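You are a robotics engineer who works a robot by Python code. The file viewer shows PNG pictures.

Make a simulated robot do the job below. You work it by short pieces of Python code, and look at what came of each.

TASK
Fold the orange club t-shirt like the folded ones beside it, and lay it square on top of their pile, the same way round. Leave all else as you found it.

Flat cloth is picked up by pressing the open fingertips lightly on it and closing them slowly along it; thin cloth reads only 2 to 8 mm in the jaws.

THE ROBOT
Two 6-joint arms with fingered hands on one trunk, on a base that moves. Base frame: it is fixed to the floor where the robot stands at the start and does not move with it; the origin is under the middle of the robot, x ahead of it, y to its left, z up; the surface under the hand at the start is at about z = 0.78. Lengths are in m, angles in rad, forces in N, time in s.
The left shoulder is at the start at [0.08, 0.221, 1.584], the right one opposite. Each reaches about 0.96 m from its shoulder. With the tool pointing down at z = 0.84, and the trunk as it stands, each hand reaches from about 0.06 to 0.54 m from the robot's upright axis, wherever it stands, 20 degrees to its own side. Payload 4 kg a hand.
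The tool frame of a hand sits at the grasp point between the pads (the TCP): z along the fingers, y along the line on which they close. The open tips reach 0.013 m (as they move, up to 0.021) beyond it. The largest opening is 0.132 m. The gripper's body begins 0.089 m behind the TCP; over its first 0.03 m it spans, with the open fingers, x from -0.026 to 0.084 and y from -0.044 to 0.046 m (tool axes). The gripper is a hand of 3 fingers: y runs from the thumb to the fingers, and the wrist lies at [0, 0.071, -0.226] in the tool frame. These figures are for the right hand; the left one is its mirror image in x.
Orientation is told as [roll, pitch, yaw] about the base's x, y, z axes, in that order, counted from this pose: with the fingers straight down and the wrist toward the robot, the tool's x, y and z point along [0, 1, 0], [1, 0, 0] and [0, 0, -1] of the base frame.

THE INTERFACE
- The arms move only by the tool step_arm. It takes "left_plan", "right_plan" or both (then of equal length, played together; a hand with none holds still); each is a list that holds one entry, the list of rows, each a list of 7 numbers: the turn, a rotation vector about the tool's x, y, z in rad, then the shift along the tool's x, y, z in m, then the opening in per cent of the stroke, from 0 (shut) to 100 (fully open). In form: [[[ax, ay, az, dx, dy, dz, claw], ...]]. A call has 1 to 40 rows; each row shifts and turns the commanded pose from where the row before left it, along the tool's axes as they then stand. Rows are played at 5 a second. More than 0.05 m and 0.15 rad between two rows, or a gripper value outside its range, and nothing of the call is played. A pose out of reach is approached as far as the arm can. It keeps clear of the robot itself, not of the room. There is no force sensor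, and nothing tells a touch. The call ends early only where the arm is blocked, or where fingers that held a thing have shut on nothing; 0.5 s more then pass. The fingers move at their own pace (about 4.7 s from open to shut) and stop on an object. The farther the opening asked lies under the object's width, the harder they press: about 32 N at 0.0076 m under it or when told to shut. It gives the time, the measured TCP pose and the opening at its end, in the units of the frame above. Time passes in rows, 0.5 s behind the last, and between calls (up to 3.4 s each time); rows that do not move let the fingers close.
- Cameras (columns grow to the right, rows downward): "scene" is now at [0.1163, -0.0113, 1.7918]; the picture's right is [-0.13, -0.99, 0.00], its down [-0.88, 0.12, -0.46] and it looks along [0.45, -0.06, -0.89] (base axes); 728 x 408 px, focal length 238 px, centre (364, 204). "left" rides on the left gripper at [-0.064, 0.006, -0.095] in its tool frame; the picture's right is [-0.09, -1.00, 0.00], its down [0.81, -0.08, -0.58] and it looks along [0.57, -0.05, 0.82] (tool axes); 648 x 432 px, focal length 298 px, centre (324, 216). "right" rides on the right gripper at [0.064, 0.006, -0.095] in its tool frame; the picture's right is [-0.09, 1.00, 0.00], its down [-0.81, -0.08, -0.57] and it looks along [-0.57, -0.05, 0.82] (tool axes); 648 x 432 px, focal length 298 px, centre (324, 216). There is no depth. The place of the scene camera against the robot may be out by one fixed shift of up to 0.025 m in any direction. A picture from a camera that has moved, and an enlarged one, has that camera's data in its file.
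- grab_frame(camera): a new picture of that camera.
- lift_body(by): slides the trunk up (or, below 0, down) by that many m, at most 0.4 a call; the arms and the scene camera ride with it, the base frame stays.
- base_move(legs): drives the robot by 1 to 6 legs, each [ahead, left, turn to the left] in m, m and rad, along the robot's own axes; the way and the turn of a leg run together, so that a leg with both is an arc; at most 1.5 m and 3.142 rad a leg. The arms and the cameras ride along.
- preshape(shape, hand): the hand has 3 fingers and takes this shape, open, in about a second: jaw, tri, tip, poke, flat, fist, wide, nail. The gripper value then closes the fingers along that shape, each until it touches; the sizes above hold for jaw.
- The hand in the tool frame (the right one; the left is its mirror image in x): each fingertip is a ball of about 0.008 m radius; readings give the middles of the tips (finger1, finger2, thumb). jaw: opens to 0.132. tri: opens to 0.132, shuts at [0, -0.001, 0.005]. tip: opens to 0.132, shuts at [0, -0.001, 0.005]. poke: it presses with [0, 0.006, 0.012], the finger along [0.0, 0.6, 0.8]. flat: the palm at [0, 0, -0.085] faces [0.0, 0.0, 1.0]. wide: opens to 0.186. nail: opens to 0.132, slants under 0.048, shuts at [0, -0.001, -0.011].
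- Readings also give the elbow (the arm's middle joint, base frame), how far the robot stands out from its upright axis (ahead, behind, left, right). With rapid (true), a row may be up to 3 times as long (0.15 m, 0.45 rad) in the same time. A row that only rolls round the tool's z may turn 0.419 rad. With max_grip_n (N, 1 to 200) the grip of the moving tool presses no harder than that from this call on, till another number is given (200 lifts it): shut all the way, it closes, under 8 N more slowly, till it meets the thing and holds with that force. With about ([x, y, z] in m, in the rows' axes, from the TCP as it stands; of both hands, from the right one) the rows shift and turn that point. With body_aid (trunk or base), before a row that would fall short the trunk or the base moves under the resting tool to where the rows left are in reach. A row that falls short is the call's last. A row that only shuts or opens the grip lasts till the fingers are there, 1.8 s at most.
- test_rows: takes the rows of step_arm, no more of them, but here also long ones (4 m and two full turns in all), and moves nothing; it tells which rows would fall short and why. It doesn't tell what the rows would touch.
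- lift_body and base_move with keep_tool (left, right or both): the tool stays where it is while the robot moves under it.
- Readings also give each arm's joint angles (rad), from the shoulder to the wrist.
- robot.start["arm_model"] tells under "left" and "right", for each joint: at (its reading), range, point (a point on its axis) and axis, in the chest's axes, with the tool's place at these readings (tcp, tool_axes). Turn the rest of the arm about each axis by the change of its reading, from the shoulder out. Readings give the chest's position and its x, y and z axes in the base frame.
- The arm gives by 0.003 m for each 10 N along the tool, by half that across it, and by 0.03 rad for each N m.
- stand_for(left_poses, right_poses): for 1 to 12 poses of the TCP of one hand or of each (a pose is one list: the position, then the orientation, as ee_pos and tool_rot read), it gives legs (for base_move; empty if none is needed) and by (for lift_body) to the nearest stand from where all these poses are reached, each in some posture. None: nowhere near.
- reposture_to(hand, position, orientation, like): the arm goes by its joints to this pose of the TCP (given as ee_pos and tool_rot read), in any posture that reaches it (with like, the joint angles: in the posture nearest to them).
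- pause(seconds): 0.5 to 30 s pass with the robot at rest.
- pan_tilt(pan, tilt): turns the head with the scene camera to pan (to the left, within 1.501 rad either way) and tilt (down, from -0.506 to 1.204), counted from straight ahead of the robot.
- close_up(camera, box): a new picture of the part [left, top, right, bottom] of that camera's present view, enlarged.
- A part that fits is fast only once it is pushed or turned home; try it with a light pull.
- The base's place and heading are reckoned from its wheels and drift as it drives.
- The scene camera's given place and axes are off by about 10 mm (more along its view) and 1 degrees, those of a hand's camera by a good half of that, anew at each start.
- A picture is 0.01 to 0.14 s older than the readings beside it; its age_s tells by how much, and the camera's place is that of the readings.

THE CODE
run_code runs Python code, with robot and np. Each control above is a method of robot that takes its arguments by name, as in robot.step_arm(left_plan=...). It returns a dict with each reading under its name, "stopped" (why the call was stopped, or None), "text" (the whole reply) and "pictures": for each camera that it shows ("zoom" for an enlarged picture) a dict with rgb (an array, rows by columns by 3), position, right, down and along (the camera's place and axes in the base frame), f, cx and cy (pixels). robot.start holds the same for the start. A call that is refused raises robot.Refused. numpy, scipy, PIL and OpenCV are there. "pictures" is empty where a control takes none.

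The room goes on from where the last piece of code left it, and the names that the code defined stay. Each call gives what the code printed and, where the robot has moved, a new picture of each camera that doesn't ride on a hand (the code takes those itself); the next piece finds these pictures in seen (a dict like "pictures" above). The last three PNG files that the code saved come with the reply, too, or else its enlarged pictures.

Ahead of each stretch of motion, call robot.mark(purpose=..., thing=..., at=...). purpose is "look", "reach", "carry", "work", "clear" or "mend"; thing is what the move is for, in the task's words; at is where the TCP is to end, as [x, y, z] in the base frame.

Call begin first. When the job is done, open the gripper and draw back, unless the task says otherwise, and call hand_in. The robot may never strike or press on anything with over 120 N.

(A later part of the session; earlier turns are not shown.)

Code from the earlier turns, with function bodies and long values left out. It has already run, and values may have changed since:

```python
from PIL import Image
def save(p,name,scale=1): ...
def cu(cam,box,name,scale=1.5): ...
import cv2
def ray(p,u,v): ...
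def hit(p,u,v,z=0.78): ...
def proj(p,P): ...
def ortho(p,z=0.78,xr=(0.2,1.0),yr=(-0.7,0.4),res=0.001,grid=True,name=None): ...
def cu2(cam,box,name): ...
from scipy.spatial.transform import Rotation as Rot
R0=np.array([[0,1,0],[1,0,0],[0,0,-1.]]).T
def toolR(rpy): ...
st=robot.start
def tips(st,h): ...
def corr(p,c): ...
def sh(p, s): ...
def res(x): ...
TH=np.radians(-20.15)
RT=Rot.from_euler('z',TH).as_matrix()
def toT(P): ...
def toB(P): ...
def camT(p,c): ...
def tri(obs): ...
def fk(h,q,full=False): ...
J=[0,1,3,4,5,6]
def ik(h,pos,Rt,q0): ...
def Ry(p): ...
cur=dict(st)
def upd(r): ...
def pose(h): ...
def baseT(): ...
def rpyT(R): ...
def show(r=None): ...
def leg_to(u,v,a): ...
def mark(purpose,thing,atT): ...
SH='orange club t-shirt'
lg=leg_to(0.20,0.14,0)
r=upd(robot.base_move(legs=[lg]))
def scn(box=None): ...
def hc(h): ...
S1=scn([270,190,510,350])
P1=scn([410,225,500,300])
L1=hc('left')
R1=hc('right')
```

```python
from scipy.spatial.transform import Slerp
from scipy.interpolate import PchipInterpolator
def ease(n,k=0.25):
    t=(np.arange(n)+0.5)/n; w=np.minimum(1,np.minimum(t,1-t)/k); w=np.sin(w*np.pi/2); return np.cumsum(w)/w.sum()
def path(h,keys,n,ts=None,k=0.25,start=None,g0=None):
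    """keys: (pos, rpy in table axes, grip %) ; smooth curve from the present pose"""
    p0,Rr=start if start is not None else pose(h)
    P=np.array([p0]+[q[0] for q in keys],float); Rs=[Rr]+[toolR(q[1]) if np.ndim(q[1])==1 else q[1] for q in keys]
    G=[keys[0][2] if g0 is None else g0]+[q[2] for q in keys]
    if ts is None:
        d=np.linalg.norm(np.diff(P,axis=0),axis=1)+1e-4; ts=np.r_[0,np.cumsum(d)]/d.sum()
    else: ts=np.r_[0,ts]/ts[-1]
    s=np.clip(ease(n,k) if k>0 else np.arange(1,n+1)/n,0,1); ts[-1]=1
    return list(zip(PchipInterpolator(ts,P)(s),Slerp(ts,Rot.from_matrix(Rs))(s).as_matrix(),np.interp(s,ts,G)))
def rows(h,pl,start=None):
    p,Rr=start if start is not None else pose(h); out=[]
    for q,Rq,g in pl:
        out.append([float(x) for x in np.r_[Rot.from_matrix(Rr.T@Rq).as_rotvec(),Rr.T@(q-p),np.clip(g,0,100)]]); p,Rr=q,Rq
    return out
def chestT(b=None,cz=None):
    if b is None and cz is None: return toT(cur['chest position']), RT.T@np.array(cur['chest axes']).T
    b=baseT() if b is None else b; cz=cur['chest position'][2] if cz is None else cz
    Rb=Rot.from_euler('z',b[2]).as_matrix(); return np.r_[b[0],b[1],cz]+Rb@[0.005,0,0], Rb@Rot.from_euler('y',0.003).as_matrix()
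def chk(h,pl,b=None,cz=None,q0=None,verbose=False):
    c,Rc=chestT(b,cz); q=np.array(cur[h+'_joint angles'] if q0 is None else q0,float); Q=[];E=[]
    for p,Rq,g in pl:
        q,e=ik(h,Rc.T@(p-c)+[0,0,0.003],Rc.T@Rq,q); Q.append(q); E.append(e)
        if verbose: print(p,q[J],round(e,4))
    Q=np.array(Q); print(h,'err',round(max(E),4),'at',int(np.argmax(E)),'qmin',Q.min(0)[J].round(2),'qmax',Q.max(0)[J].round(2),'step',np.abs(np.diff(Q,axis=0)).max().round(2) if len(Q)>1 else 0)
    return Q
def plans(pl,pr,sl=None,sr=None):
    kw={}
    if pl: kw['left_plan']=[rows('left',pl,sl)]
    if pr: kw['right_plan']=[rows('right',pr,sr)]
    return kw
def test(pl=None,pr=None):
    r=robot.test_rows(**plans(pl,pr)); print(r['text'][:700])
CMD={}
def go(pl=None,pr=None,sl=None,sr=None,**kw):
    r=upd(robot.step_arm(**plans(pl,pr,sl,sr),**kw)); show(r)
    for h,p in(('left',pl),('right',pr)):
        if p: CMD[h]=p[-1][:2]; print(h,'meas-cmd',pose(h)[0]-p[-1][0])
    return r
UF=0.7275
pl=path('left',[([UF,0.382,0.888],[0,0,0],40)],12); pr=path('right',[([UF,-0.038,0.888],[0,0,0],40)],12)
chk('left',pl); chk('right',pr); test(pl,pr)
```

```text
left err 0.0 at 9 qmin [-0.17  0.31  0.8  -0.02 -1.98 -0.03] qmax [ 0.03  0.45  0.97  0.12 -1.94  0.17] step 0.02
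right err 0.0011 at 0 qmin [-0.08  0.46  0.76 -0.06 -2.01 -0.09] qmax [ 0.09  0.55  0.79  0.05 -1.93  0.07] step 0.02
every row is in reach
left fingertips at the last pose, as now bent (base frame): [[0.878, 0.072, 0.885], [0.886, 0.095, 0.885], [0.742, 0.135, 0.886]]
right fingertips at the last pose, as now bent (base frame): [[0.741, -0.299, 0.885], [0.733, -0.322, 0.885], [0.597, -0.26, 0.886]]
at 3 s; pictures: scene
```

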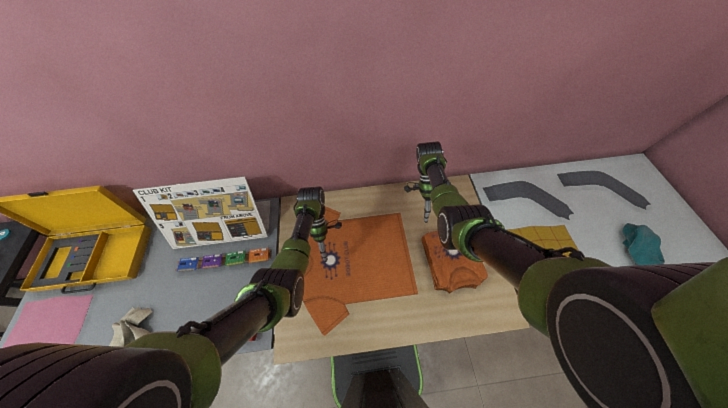

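```python
mark('reach',SH,[UF,0.382,0.80])
go(pl,pr)
L2=hc('left'); R2=hc('right')
r=upd(robot.lift_body(by=-0.072)); show(r)
L3=hc('left'); R3=hc('right'); save(L3,'a.png',1.5); save(R3,'b.png',1.5)
```

```text
stopped: None clock 6.4
left [0.7243 0.3819 0.8898] [ 0.      0.002  -0.0043] w 0.0519 q [0.033, 0.431, 0.0, 0.824, -0.024, -1.951, -0.035]
   tips [-0.0116  0.0345  0.0065  0.0127  0.0344  0.0062  0.0007 -0.0361  0.0038]
right [ 0.7251 -0.0378  0.8906] [ 0.      0.002  -0.0043] w 0.0513 q [-0.077, 0.445, 0.0, 0.803, 0.052, -1.943, 0.077]
   tips [ 0.0119  0.034   0.006  -0.0119  0.0342  0.0059 -0.0008 -0.0351  0.0034]
base [ 0.2084  0.1492 -0.0043] chest 1.5842
left meas-cmd [-0.0032 -0.0001  0.0018]
right meas-cmd [-0.0024  0.0002  0.0026]
stopped: None clock 8.0
left [0.725  0.3821 0.8182] [ 0.      0.002  -0.0043] w 0.0519 q [0.033, 0.435, 0.0, 0.822, -0.024, -1.951, -0.035]
   tips [-0.0116  0.0345  0.0065  0.0127  0.0344  0.0062  0.0007 -0.0361  0.0038]
right [ 0.7251 -0.038   0.8185] [ 0.      0.002  -0.0043] w 0.0513 q [-0.077, 0.447, 0.0, 0.803, 0.052, -1.944, 0.077]
   tips [ 0.0119  0.034   0.006  -0.0119  0.0342  0.0059 -0.0008 -0.0351  0.0034]
base [ 0.2084  0.1492 -0.0043] chest 1.5118
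at 8 s; pictures: scene, a.png, b.png
```

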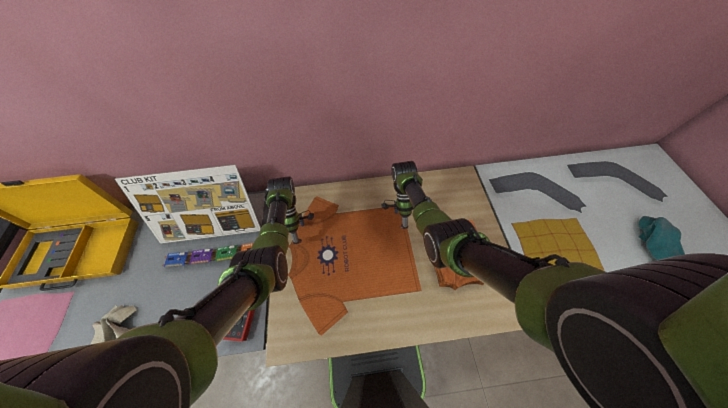

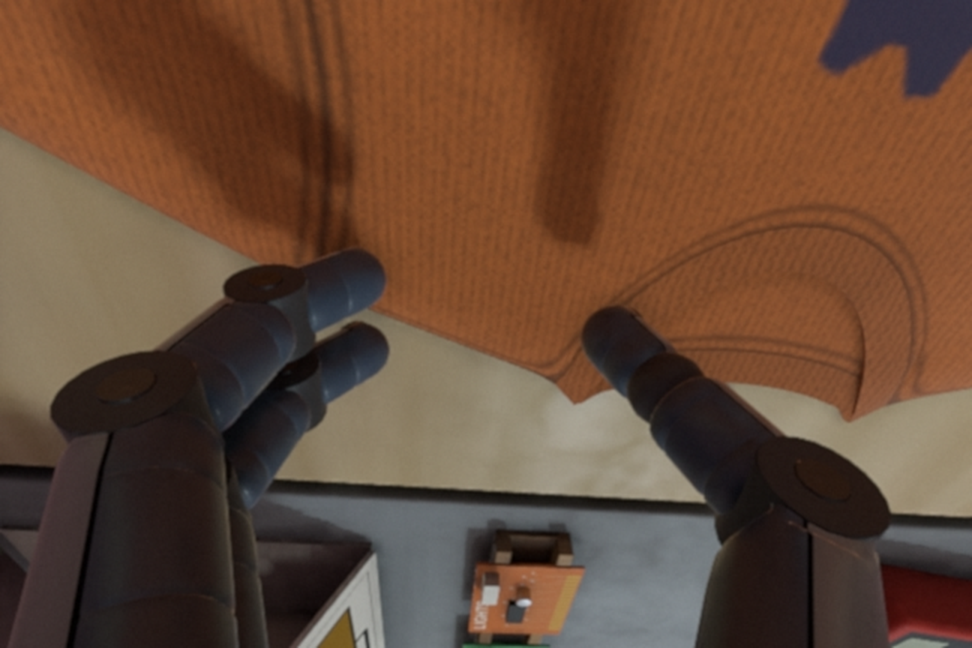

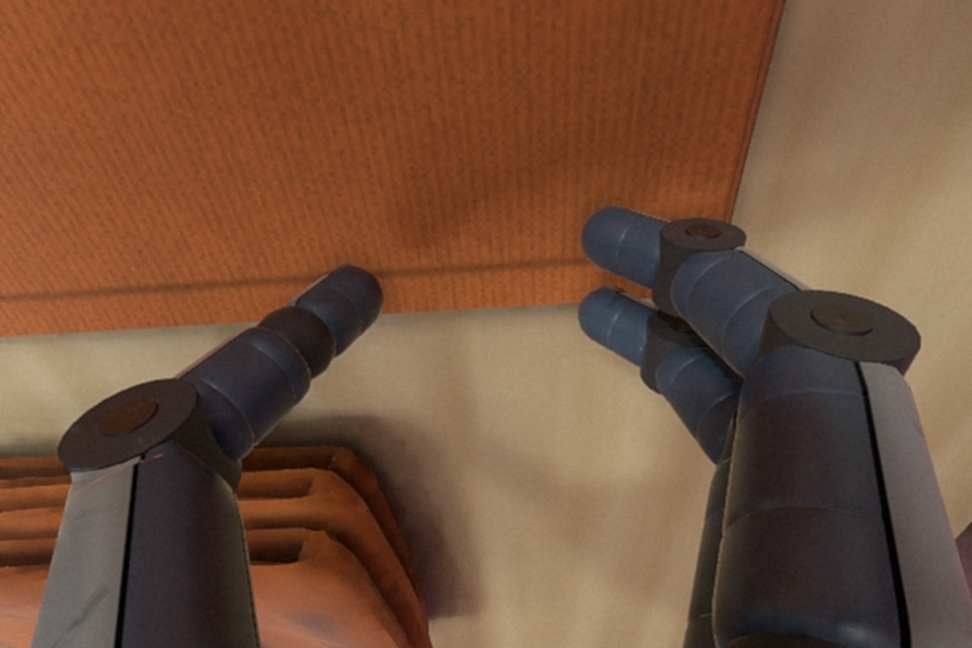

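```python
def zscan(a,b,xr,yr,zs=np.arange(0.770,0.797,0.001),res=0.0005,s1=1.5,s2=8):
    out=[]
    for z in zs:
        f=[]
        for p in(a,b):
            g=ortho(p,z,xr,yr,res,grid=False).astype('f4').mean(2); g=cv2.GaussianBlur(g,(0,0),s1)-cv2.GaussianBlur(g,(0,0),s2); f.append((g-g.mean())/g.std())
        out.append((f[0]*f[1]).mean())
    i=int(np.argmax(out)); return round(zs[i],4),round(out[i],2)
print('collar',zscan(L2,L3,(0.58,0.67),(0.34,0.41)),zscan(L1,L3,(0.60,0.67),(0.34,0.41)))
print('seam',zscan(L2,L3,(0.74,0.80),(0.335,0.375)))
print('shoulder edge',zscan(L2,L3,(0.705,0.745),(0.39,0.43)))
print('table edge',zscan(L2,L3,(0.68,0.76),(0.48,0.502)))
print('hem',zscan(R2,R3,(0.71,0.75),(-0.075,-0.035)),'side',zscan(R2,R3,(0.79,0.82),(-0.02,0.01)))
ims=[ortho(p,0.783,(0.62,0.84),(0.30,0.52),0.0005) for p in(L2,L3)]; ims2=[ortho(p,0.783,(0.62,0.84),(-0.16,0.06),0.0005) for p in(R2,R3)]
Image.fromarray(np.vstack([np.hstack(ims)[:,:878],np.hstack(ims2)[:,:878]])).save('a.png')
```

```text
collar (np.float64(0.783), np.float32(0.52)) (np.float64(0.782), np.float32(0.58))
seam (np.float64(0.784), np.float32(0.69))
shoulder edge (np.float64(0.783), np.float32(0.98))
table edge (np.float64(0.78), np.float32(0.99))
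hem (np.float64(0.778), np.float32(0.93)) side (np.float64(0.78), np.float32(0.95))
at 8 s; pictures: a.png
```

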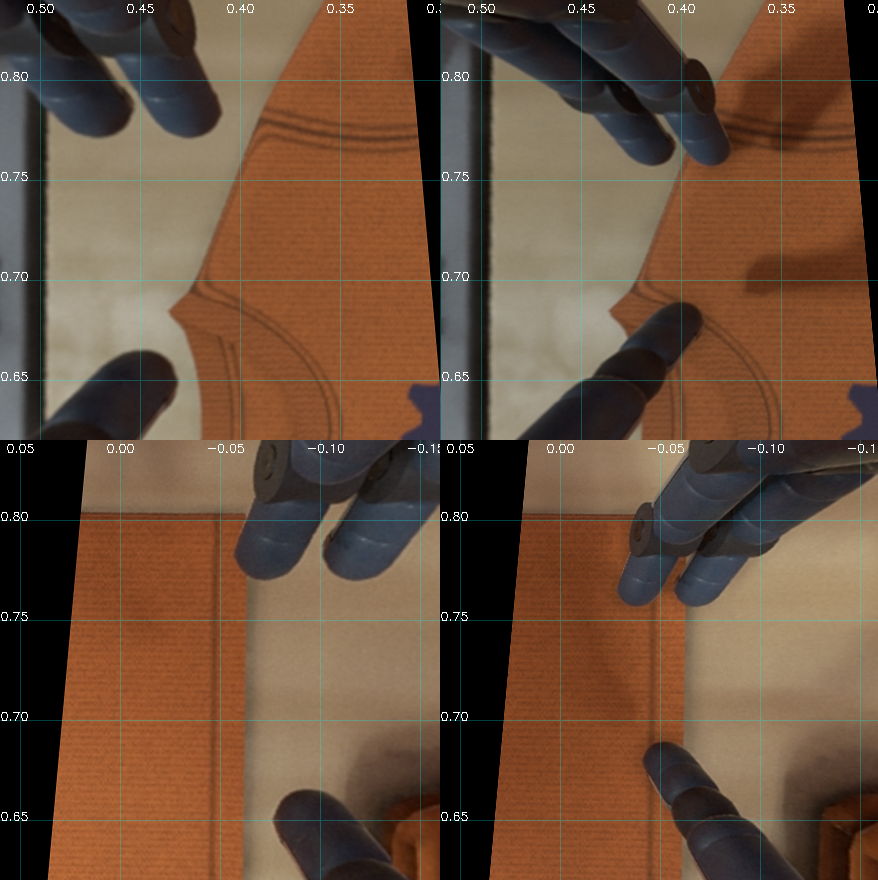

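```python
pl=path('left',[([UF,0.380,0.7935],[0,-0.03,0],40)],6); pr=path('right',[([UF,-0.038,0.7935],[0,-0.03,0],40)],6)
chk('left',pl); chk('right',pr)
mark('reach',SH,[UF,0.380,0.7935])
go(pl,pr)
def both(n1='a.png',n2='b.png',s=1.5):
    a=hc('left'); b=hc('right'); save(a,n1,s); save(b,n2,s); return a,b
L4,R4=both()
```

```text
left err 0.0 at 4 qmin [ 0.03  0.45  0.68 -0.02 -1.94 -0.03] qmax [ 0.03  0.48  0.8  -0.02 -1.83 -0.02] step 0.03
right err 0.0 at 4 qmin [-0.08  0.46  0.65  0.05 -1.93  0.07] qmax [-0.08  0.49  0.78  0.05 -1.81  0.08] step 0.03
stopped: None clock 9.7
left [0.7271 0.3806 0.7962] [-0.     -0.03    0.0047] w 0.0525 q [0.031, 0.464, 0.0, 0.703, -0.016, -1.836, -0.023]
   tips [-0.0116  0.0345  0.0065  0.0127  0.0344  0.0062  0.0007 -0.0361  0.0038]
right [ 0.7273 -0.0377  0.7962] [ 0.002  -0.03    0.0007] w 0.0519 q [-0.077, 0.48, 0.0, 0.677, 0.047, -1.824, 0.068]
   tips [ 0.0119  0.034   0.006  -0.0119  0.0342  0.0059 -0.0008 -0.0351  0.0034]
base [ 0.2084  0.1492 -0.0043] chest 1.512
left meas-cmd [-0.0004  0.0006  0.0027]
right meas-cmd [-0.0002  0.0003  0.0027]
at 10 s; pictures: scene, a.png, b.png
```

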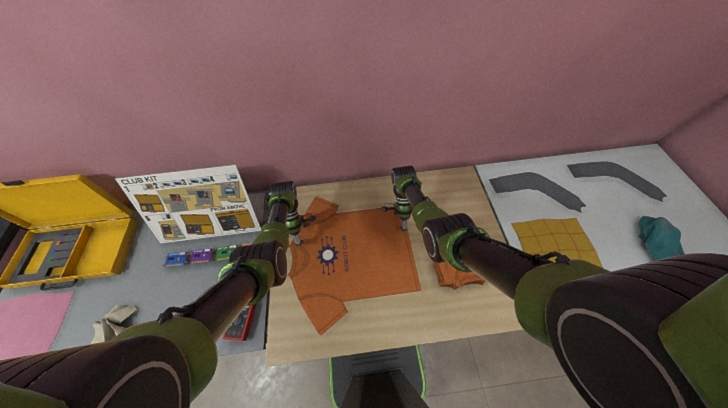

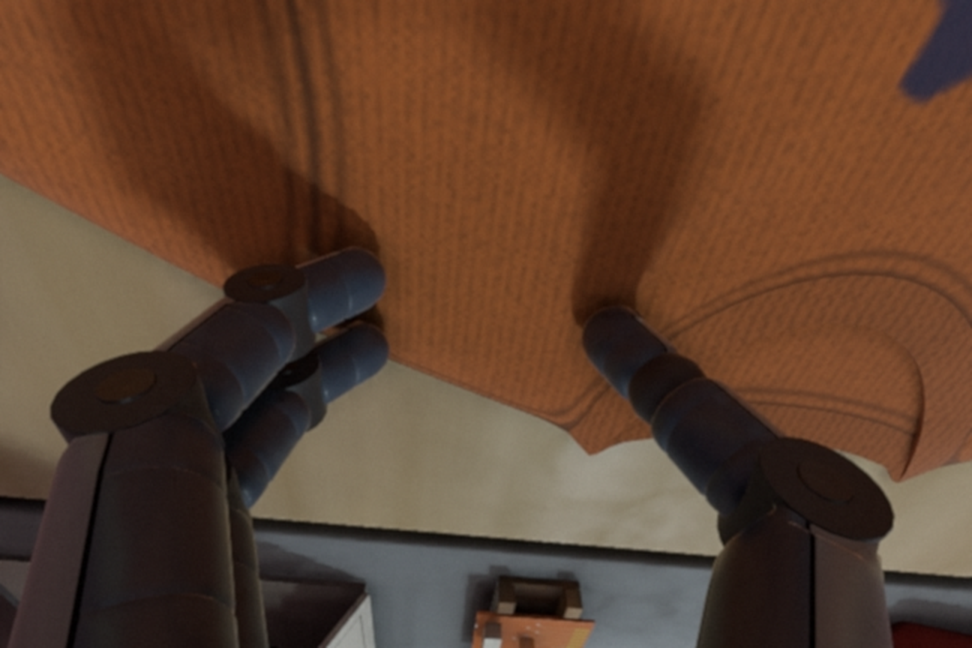

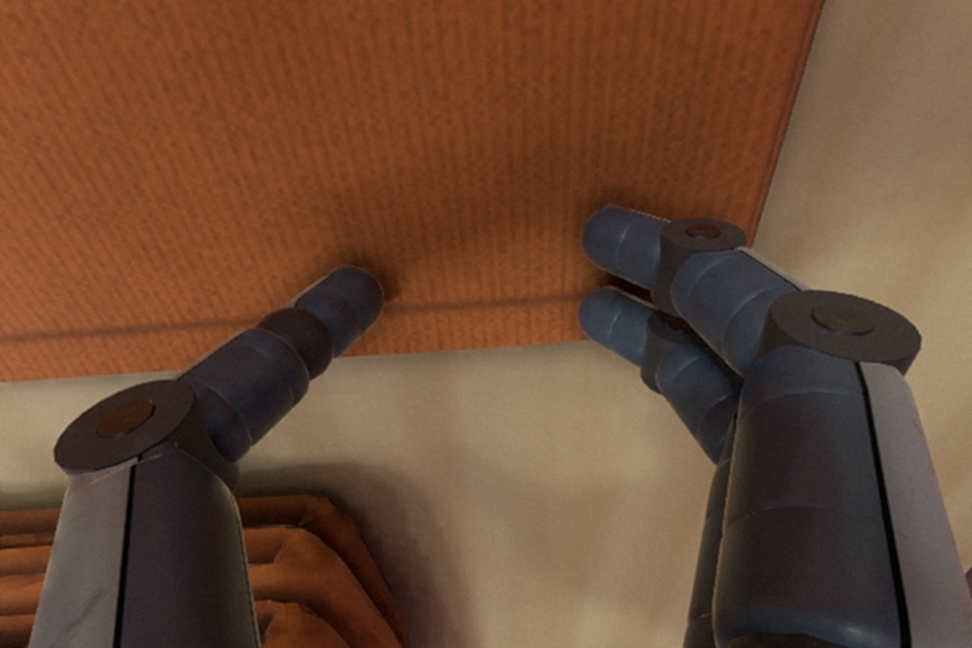

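```python
def closing(h,dz,g0,n=12,tail=2):
    p,Rr=pose(h); out=[]
    for i in range(n+tail):
        out.append((p+[0,0,-dz*min(1,(i+1)/2)],Rr,max(0,g0*(1-i/(n-1)))))
    return out
mark('reach',SH,[UF,0.380,0.7935])
go(closing('left',0.003,40),closing('right',0.003,40))
L5,R5=both()
```

```text
stopped: None clock 15.2
left [0.7296 0.3804 0.7927] [ 0.     -0.04    0.0047] w 0.0132 q [0.031, 0.469, 0.0, 0.688, -0.016, -1.813, -0.023]
   tips [-0.012   0.0099  0.0026  0.0118  0.01    0.0021  0.0004 -0.0067  0.0007]
right [ 0.7287 -0.0378  0.7924] [-0.     -0.038   0.0027] w 0.012 q [-0.079, 0.483, 0.0, 0.663, 0.045, -1.803, 0.068]
   tips [ 0.0119  0.0075  0.0023 -0.0117  0.0091  0.0026  0.0001 -0.0057 -0.0003]
base [ 0.2084  0.1492 -0.0043] chest 1.5118
left meas-cmd [ 0.0025 -0.0001 -0.0005]
right meas-cmd [ 0.0014 -0.0001 -0.0008]
at 15 s; pictures: scene, a.png, b.png
```

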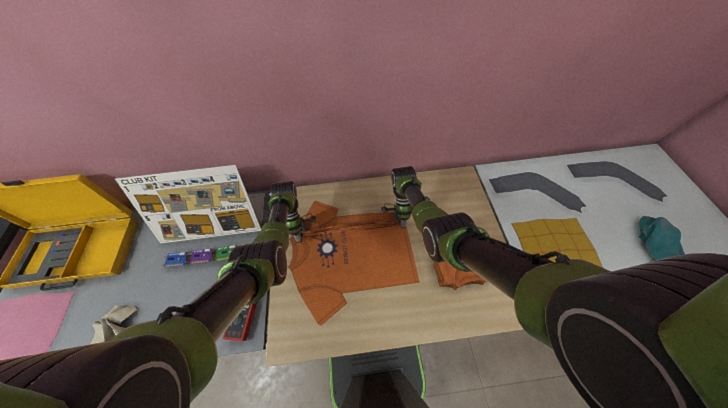

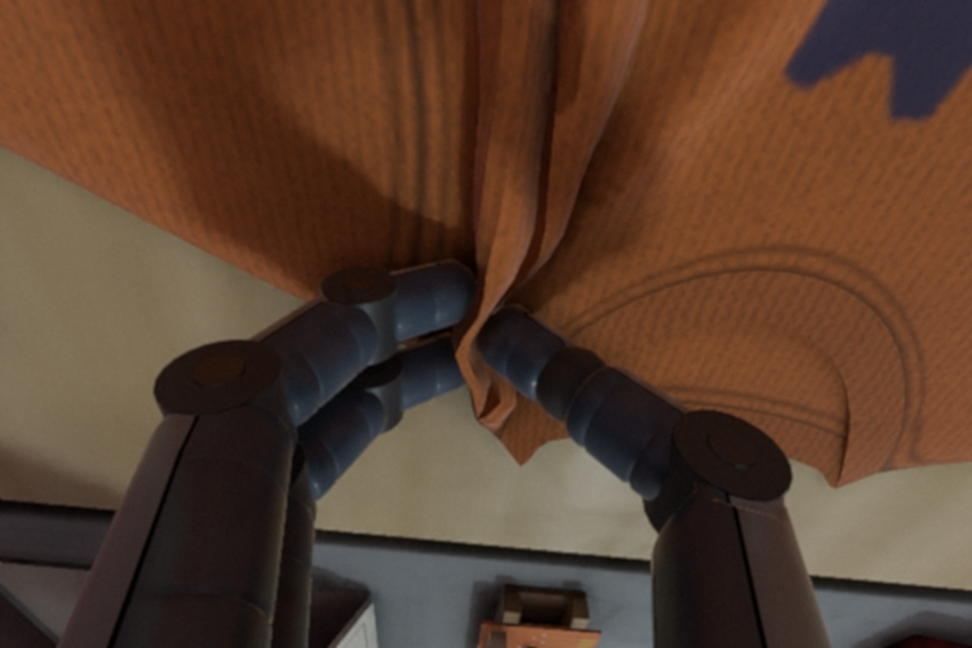

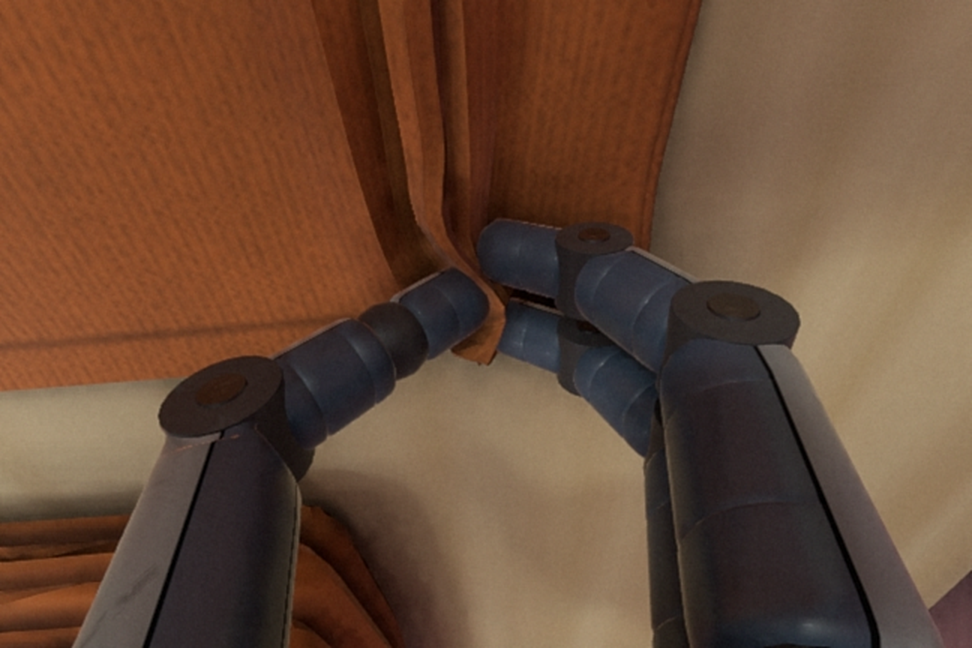

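```python
VL,VR=0.381,-0.039
pl=path('left',[([0.730,VL,0.84],[0,-0.2,0],0),([0.735,VL,0.93],[0,-0.6,0],0)],10); pr=path('right',[([0.730,VR,0.84],[0,-0.2,0],0),([0.735,VR,0.93],[0,-0.6,0],0)],10)
chk('left',pl); chk('right',pr)
mark('work',SH,[0.77,VL,1.195])
go(pl,pr)
L6,R6=both(); z=cu('scene',[260,160,460,350],'c.png')
```

```text
left err 0.0 at 6 qmin [ 0.03 -0.01  0.75 -0.02 -1.94 -0.04] qmax [ 0.04  0.45  1.75 -0.   -1.84 -0.02] step 0.17
right err 0.0 at 6 qmin [-0.1   0.    0.73  0.01 -1.94  0.07] qmax [-0.08  0.46  1.74  0.04 -1.83  0.1 ] step 0.17
stopped: None clock 17.8
left [0.734  0.3807 0.9277] [ 0.002  -0.593   0.0007] w 0.0117 q [0.04, -0.014, 0.0, 1.751, -0.005, -1.838, -0.035]
   tips [-0.012   0.0099  0.0026  0.0127  0.0089  0.0034  0.0004 -0.0067  0.0007]
right [ 0.7345 -0.039   0.9284] [ 0.004  -0.595   0.0007] w 0.0111 q [-0.096, -0.005, 0.0, 1.742, 0.012, -1.838, 0.093]
   tips [ 0.0113  0.0083  0.0028 -0.0121  0.0074  0.0036 -0.0002 -0.0054 -0.001 ]
base [ 0.2084  0.1492 -0.0043] chest 1.5118
left meas-cmd [-0.001  -0.0003 -0.0023]
right meas-cmd [-0.0005  0.     -0.0016]
at 18 s; pictures: scene, a.png, b.png, c.png
```

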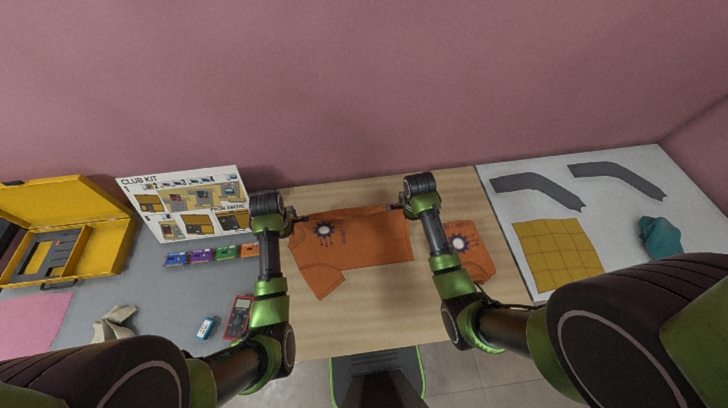

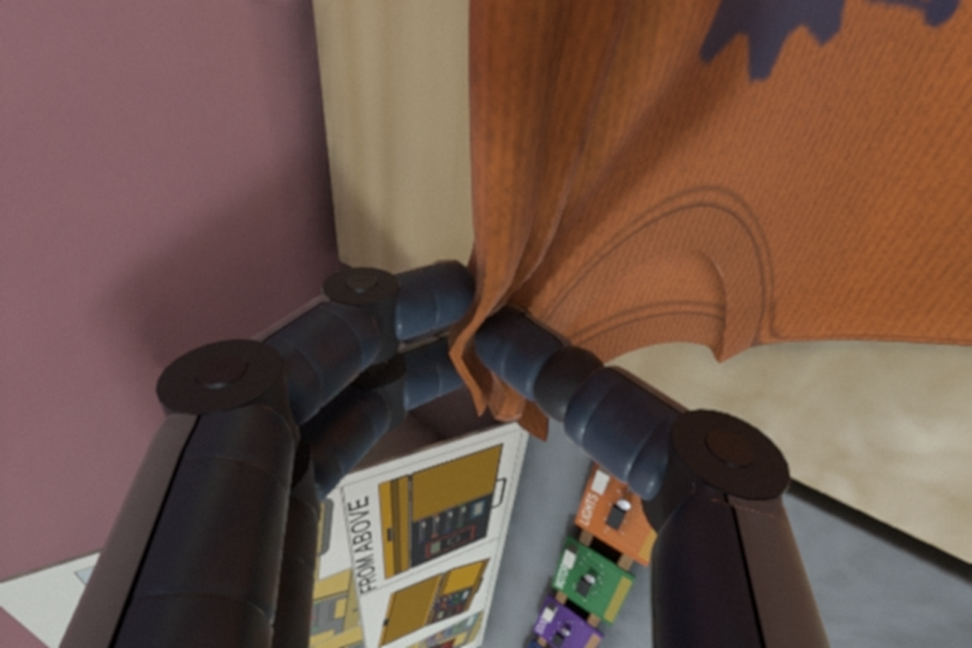

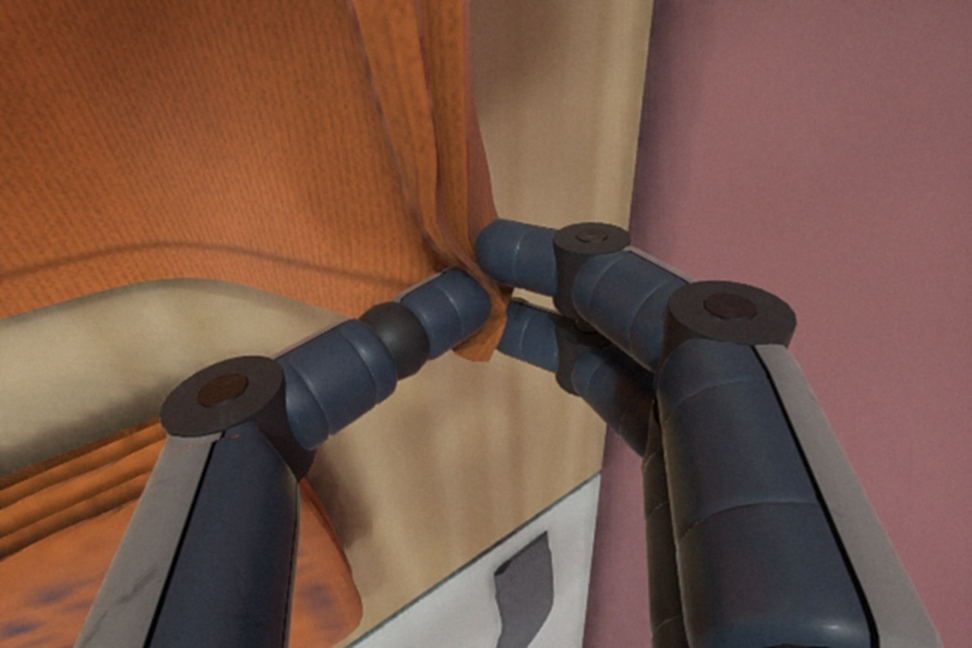

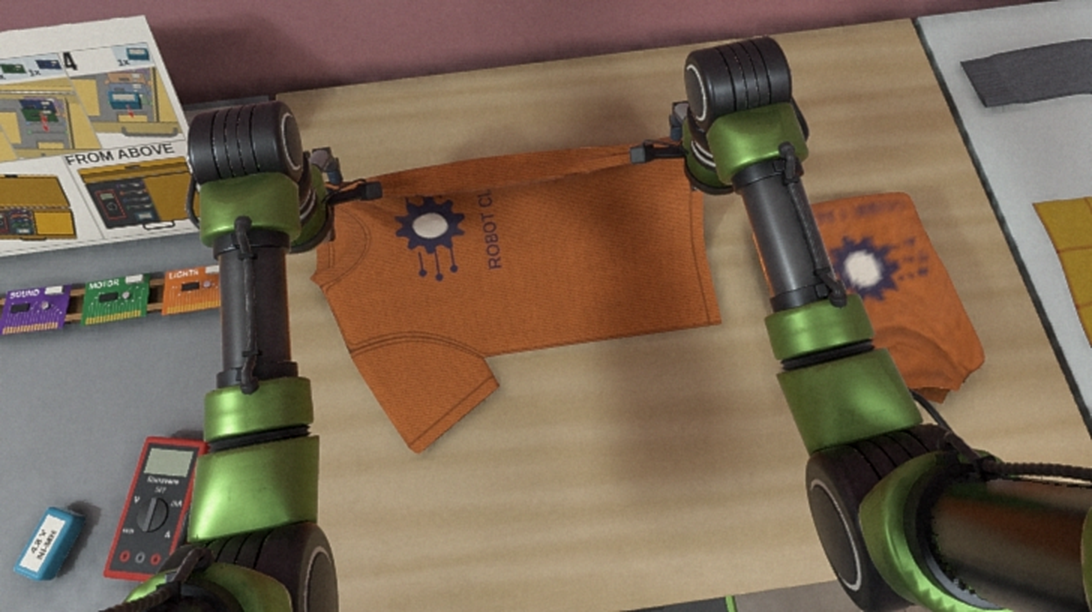

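```python
VL,VR=0.384,-0.041
K=lambda v:[([0.755,v,1.06],[0,-1.0,0],0),([0.775,v,1.19],[0,-1.25,0],0)]
pl=path('left',K(VL),16); pr=path('right',K(VR),16)
chk('left',pl); chk('right',pr); test(pl,pr)
mark('work',SH,[0.775,VL,1.19])
go(pl,pr)
L7,R7=both(); z=cu('scene',[230,110,490,330],'c.png')
```

```text
left err 0.0 at 12 qmin [ 0.04 -0.12  1.76 -0.01 -1.84 -0.05] qmax [ 0.06 -0.01  2.35  0.03 -1.7  -0.03] step 0.06
right err 0.0 at 12 qmin [-0.12 -0.12  1.75 -0.06 -1.84  0.09] qmax [-0.09 -0.    2.34  0.01 -1.71  0.1 ] step 0.06
every row is in reach
left fingertips at the last pose, as now bent (base frame): [[0.861, 0.081, 1.198], [0.869, 0.103, 1.197], [0.858, 0.095, 1.183]]
right fingertips at the last pose, as now bent (base frame): [[0.722, -0.295, 1.196], [0.714, -0.318, 1.196], [0.711, -0.304, 1.185]]
stopped: None clock 21.8
left [0.7743 0.3843 1.1899] [-0.01   -1.253   0.0097] w 0.0111 q [0.066, -0.08, 0.0, 2.358, 0.037, -1.721, -0.045]
   tips [-0.0113  0.0101  0.0039  0.0119  0.0093  0.0037 -0.0001 -0.0066 -0.0002]
right [ 0.7746 -0.04    1.1896] [-0.016  -1.255   0.0167] w 0.0111 q [-0.122, -0.072, 0.0, 2.347, -0.066, -1.721, 0.086]
   tips [ 0.0113  0.0083  0.0028 -0.0121  0.0074  0.0036 -0.0002 -0.0054 -0.001 ]
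base [ 0.2084  0.1492 -0.0043] chest 1.5118
left meas-cmd [-0.0007  0.0003 -0.0001]
right meas-cmd [-0.0004  0.001  -0.0004]
at 22 s; pictures: scene, a.png, b.png, c.png
```

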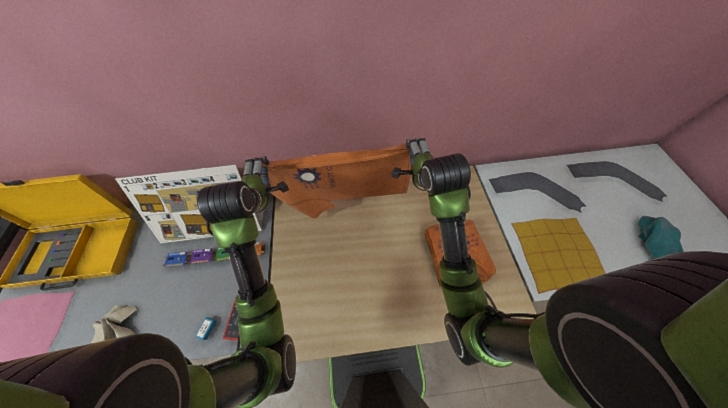

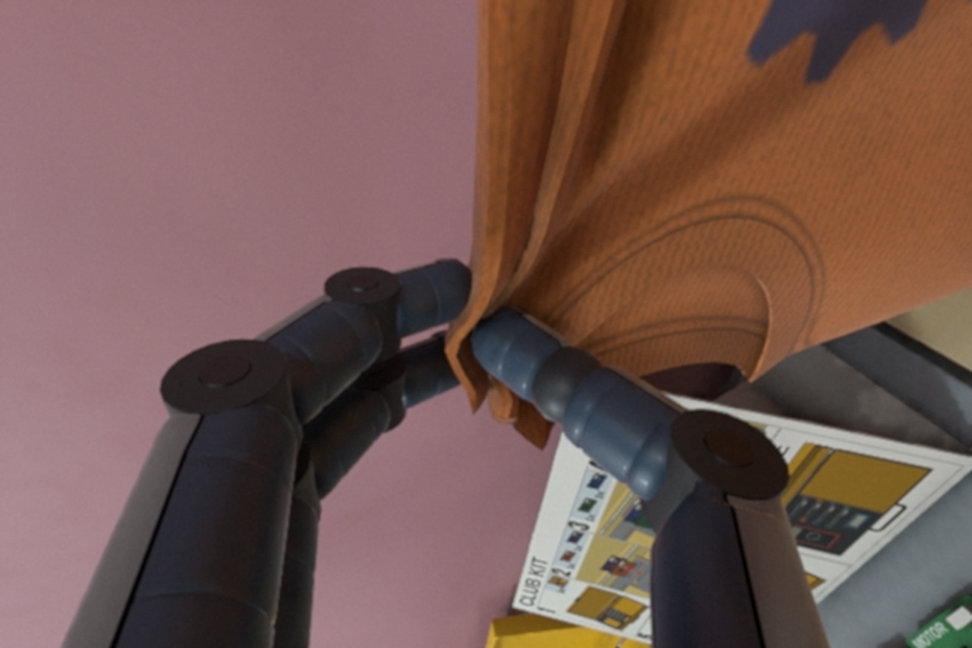

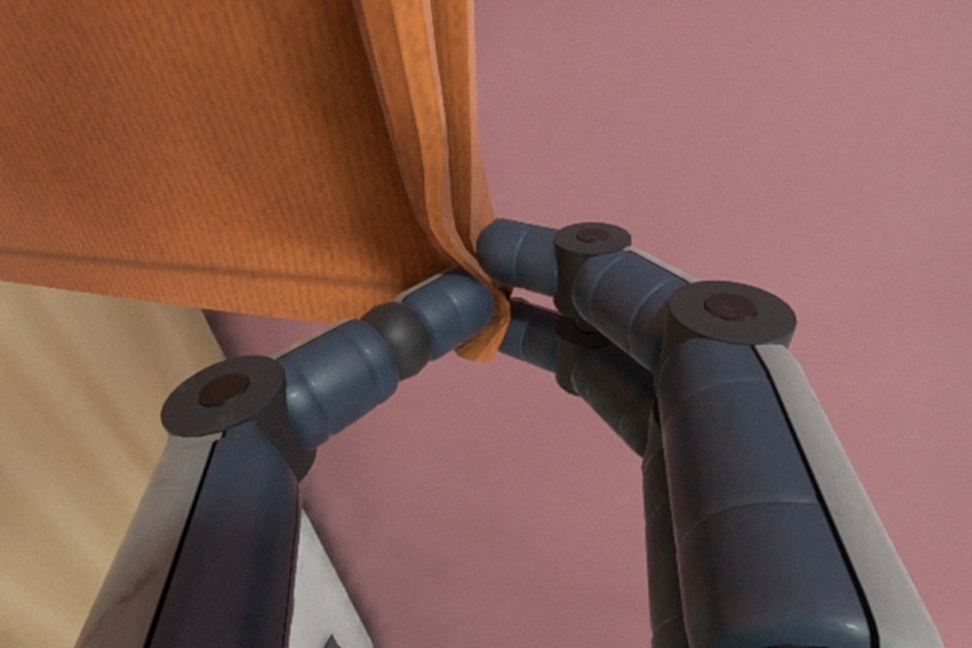

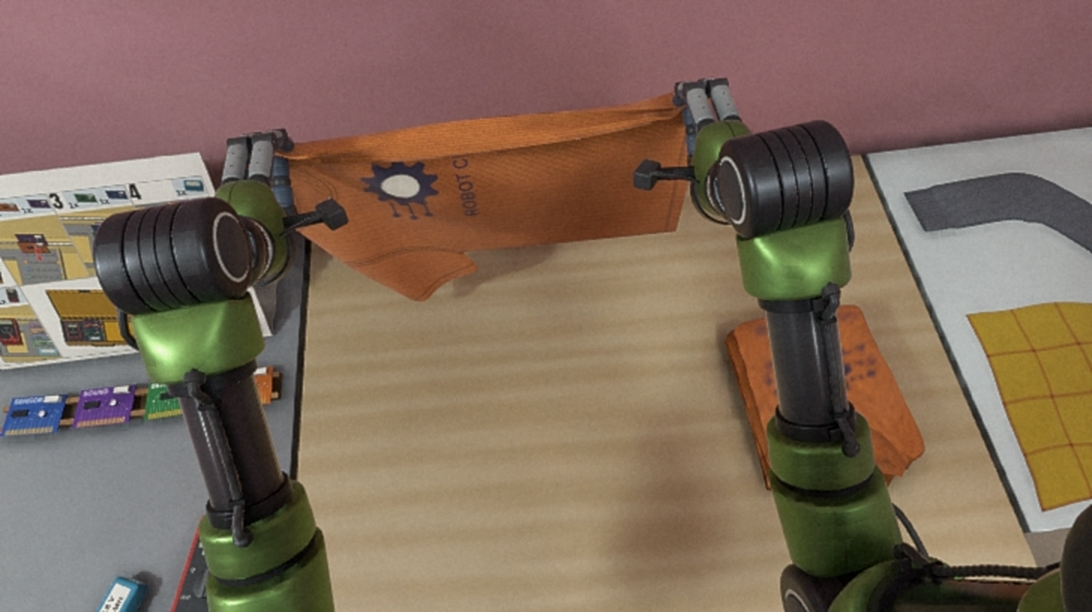

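```python
VL,VR=0.392,-0.033
K=lambda v:[([0.745,v,1.15],[0,-1.2,0],0),([0.62,v,1.06],[0,-1.05,0],0),([0.50,v,0.95],[0,-0.8,0],0),([0.41,v,0.855],[0,-0.5,0],0),([0.372,v,0.803],[0,-0.35,0],0)]
pl=path('left',K(VL),30,k=0.15); pr=path('right',K(VR),30,k=0.15)
chk('left',pl); chk('right',pr); test(pl,pr)
```

```text
left err 0.0 at 9 qmin [ 0.07 -0.79  1.91 -0.11 -1.73 -0.3 ] qmax [ 0.32 -0.07  2.42  0.05 -1.42 -0.05] step 0.05
right err 0.0 at 0 qmin [-0.5  -0.77  1.91 -0.08 -1.72  0.09] qmax [-0.12 -0.07  2.41  0.16 -1.44  0.47] step 0.05
left hand would fall short: row 16, 17, 18, 19, 20, 21, 22, 23 (row 16: the arm would meet the robot's body; short by 0.021 m and 0.035 rad; no clear posture reaches the last pose from here; it does with the base 0.1 m ahead and 0.0 to the left; it does with the tool turned by [0.087, 0.244, 0.0] rad about the base axes; with body_aid the robot looks for a place from which the rows are in reach)
left fingertips at the last pose, as now bent (base frame): [[0.491, 0.226, 0.803], [0.498, 0.249, 0.803], [0.479, 0.243, 0.801]]
right fingertips at the last pose, as now bent (base frame): [[0.349, -0.149, 0.804], [0.341, -0.172, 0.804], [0.332, -0.156, 0.804]]
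at 22 s; pictures: scene
```

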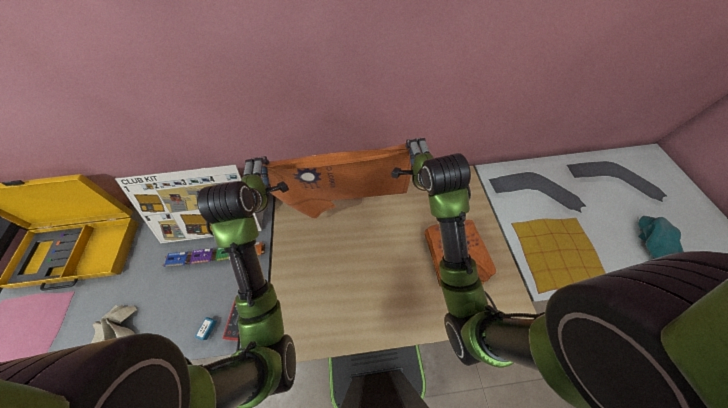

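```python
def mk(VL,ue,te):
    VR=VL-0.425
    K=lambda v:[([0.75,v,1.155],[0,-1.17,0],0),([0.63,v,1.06],[0,-0.98,0],0),([0.51,v,0.95],[0,-0.68,0],0),([ue+0.04,v,0.855],[0,-0.38,0],0),([ue,v,0.803],[0,-te,0],0)]
    return path('left',K(VL),30,k=0.15),path('right',K(VR),30,k=0.15)
for a in ((0.384,0.375,0.25),(0.378,0.375,0.25),(0.372,0.375,0.25)):
    pl,pr=mk(*a); print(a); chk('left',pl); chk('right',pr); print(robot.test_rows(**plans(pl,pr))['text'].split('\n')[0][:200])
```

```text
(0.384, 0.375, 0.25)
left err 0.0 at 9 qmin [ 0.06 -0.71  1.89 -0.07 -1.74 -0.15] qmax [ 0.17 -0.07  2.41  0.03 -1.63 -0.04] step 0.05
right err 0.0 at 9 qmin [-0.32 -0.7   1.89 -0.06 -1.75  0.09] qmax [-0.12 -0.07  2.4   0.14 -1.64  0.3 ] step 0.05
every row is in reach
(0.378, 0.375, 0.25)
left err 0.0 at 9 qmin [ 0.04 -0.71  1.89 -0.05 -1.74 -0.1 ] qmax [ 0.11 -0.07  2.41  0.03 -1.63 -0.03] step 0.05
right err 0.0 at 9 qmin [-0.26 -0.7   1.89 -0.06 -1.74  0.08] qmax [-0.1  -0.07  2.4   0.11 -1.64  0.25] step 0.05
every row is in reach
(0.372, 0.375, 0.25)
left err 0.0 at 9 qmin [ 0.02 -0.71  1.9  -0.02 -1.74 -0.04] qmax [ 0.06 -0.07  2.41  0.03 -1.63 -0.01] step 0.05
right err 0.0 at 9 qmin [-0.21 -0.7   1.89 -0.06 -1.74  0.06] qmax [-0.08 -0.07  2.4   0.09 -1.64  0.19] step 0.05
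every row is in reach
at 22 s; pictures: scene
```

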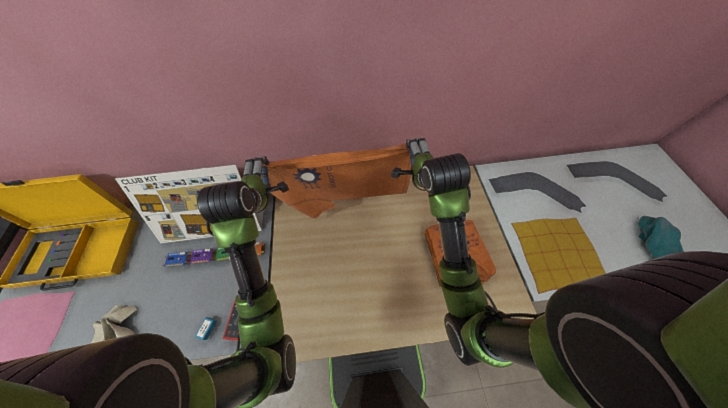

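```python
pl,pr=mk(0.384,0.375,0.25)
mark('work',SH,[0.375,0.384,0.803])
go(pl,pr)
L8,R8=both(); S8=scn([250,200,510,370]); ortho(S8,z=0.785,xr=(0.25,0.85),yr=(-0.4,0.55),res=0.0007,name='c.png');
```

```text
stopped: None clock 29.6
left [0.3748 0.3852 0.8032] [ 0.002  -0.253  -0.0023] w 0.0108 q [0.188, -0.677, 0.0, 1.887, -0.082, -1.648, -0.176]
   tips [-0.0116  0.0088  0.0025  0.0116  0.0096  0.0035 -0.0001 -0.0066 -0.0002]
right [ 0.3737 -0.0399  0.804 ] [ 0.002  -0.25   -0.0023] w 0.0111 q [-0.337, -0.665, 0.0, 1.885, 0.145, -1.646, 0.314]
   tips [ 0.0113  0.0083  0.0028 -0.0121  0.0074  0.0036 -0.0002 -0.0054 -0.001 ]
base [ 0.2084  0.1492 -0.0043] chest 1.5118
left meas-cmd [-0.0002  0.0012  0.0002]
right meas-cmd [-0.0013  0.0011  0.001 ]
at 31 s; pictures: scene, a.png, b.png, c.png
```

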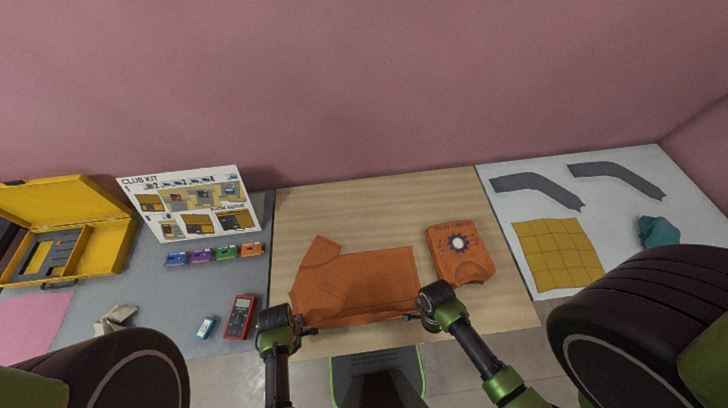

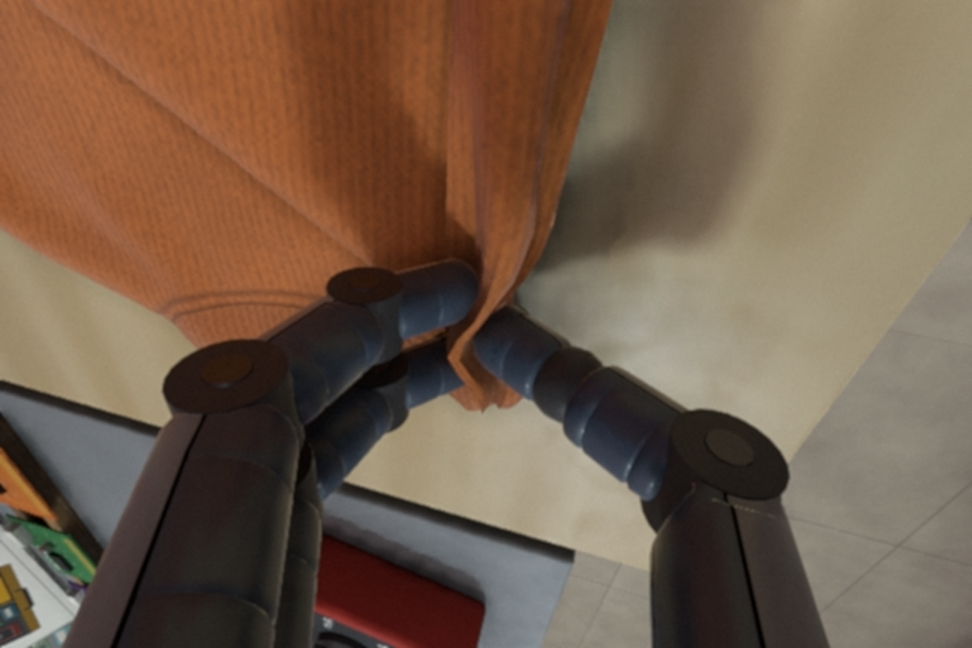

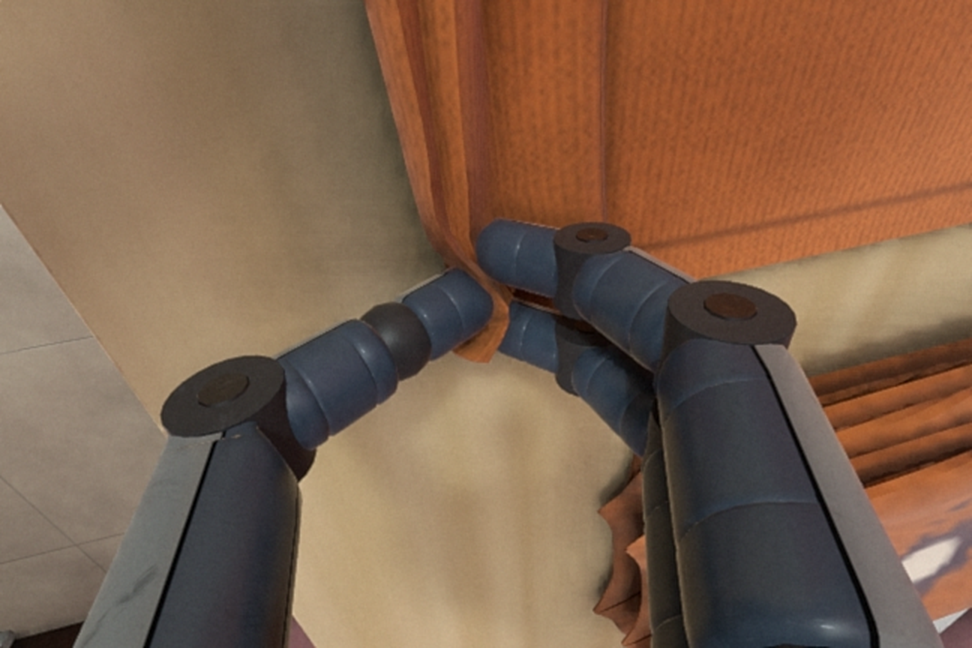

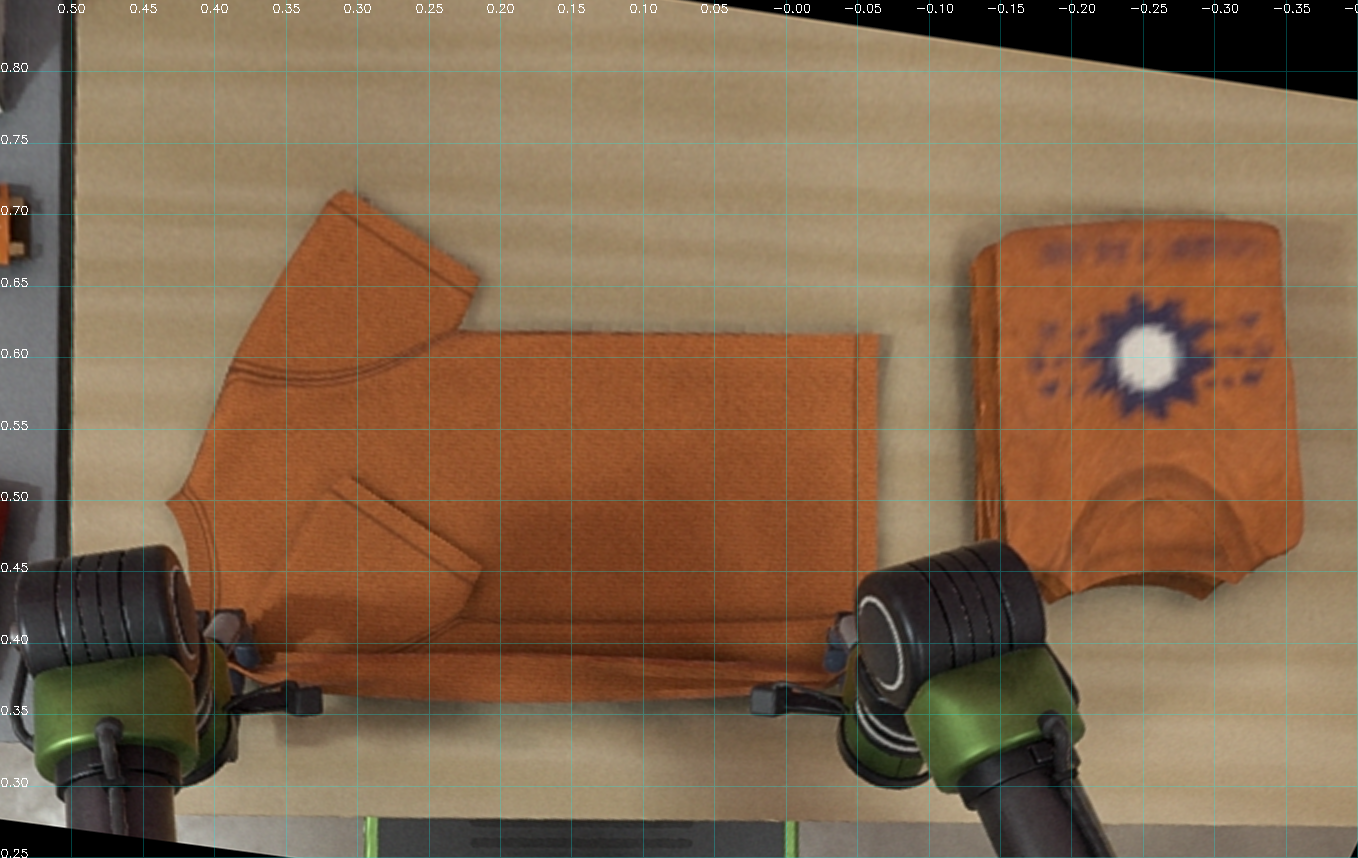

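```python
def rel(h):
    p,Rr=pose(h); return path(h,[(p+[-0.018,0,0.002],[0,-0.15,0],30)],8,g0=6)
pl,pr=rel('left'),rel('right'); chk('left',pl); chk('right',pr)
mark('clear',SH,pl[-1][0])
go(pl,pr)
L9,R9=both(); S9=scn([250,200,510,370]); ortho(S9,z=0.785,xr=(0.25,0.85),yr=(-0.4,0.55),res=0.0007,name='c.png');
```

```text
left err 0.0 at 7 qmin [ 0.17 -0.67  1.89 -0.09 -1.77 -0.16] qmax [ 0.18 -0.66  1.89 -0.08 -1.67 -0.16] step 0.02
right err 0.0 at 5 qmin [-0.32 -0.66  1.89  0.14 -1.76  0.3 ] qmax [-0.31 -0.65  1.89  0.16 -1.67  0.3 ] step 0.02
stopped: None clock 32.7
left [0.3576 0.3859 0.8052] [ 0.     -0.15    0.0027] w 0.0375 q [0.185, -0.66, 0.0, 1.878, -0.094, -1.759, -0.171]
   tips [-0.0114  0.0279  0.0065  0.0122  0.0283  0.0055 -0.0001 -0.0293  0.0044]
right [ 0.3556 -0.0402  0.806 ] [ 0.002  -0.15   -0.0023] w 0.0375 q [-0.319, -0.653, 0.0, 1.88, 0.168, -1.749, 0.302]
   tips [ 0.0124  0.0271  0.0066 -0.0119  0.027   0.0067  0.     -0.0292  0.0048]
base [ 0.2084  0.1492 -0.0043] chest 1.5118
left meas-cmd [0.0009 0.0008 0.    ]
right meas-cmd [-0.0001 -0.0003  0.    ]
at 33 s; pictures: scene, a.png, b.png, c.png
```

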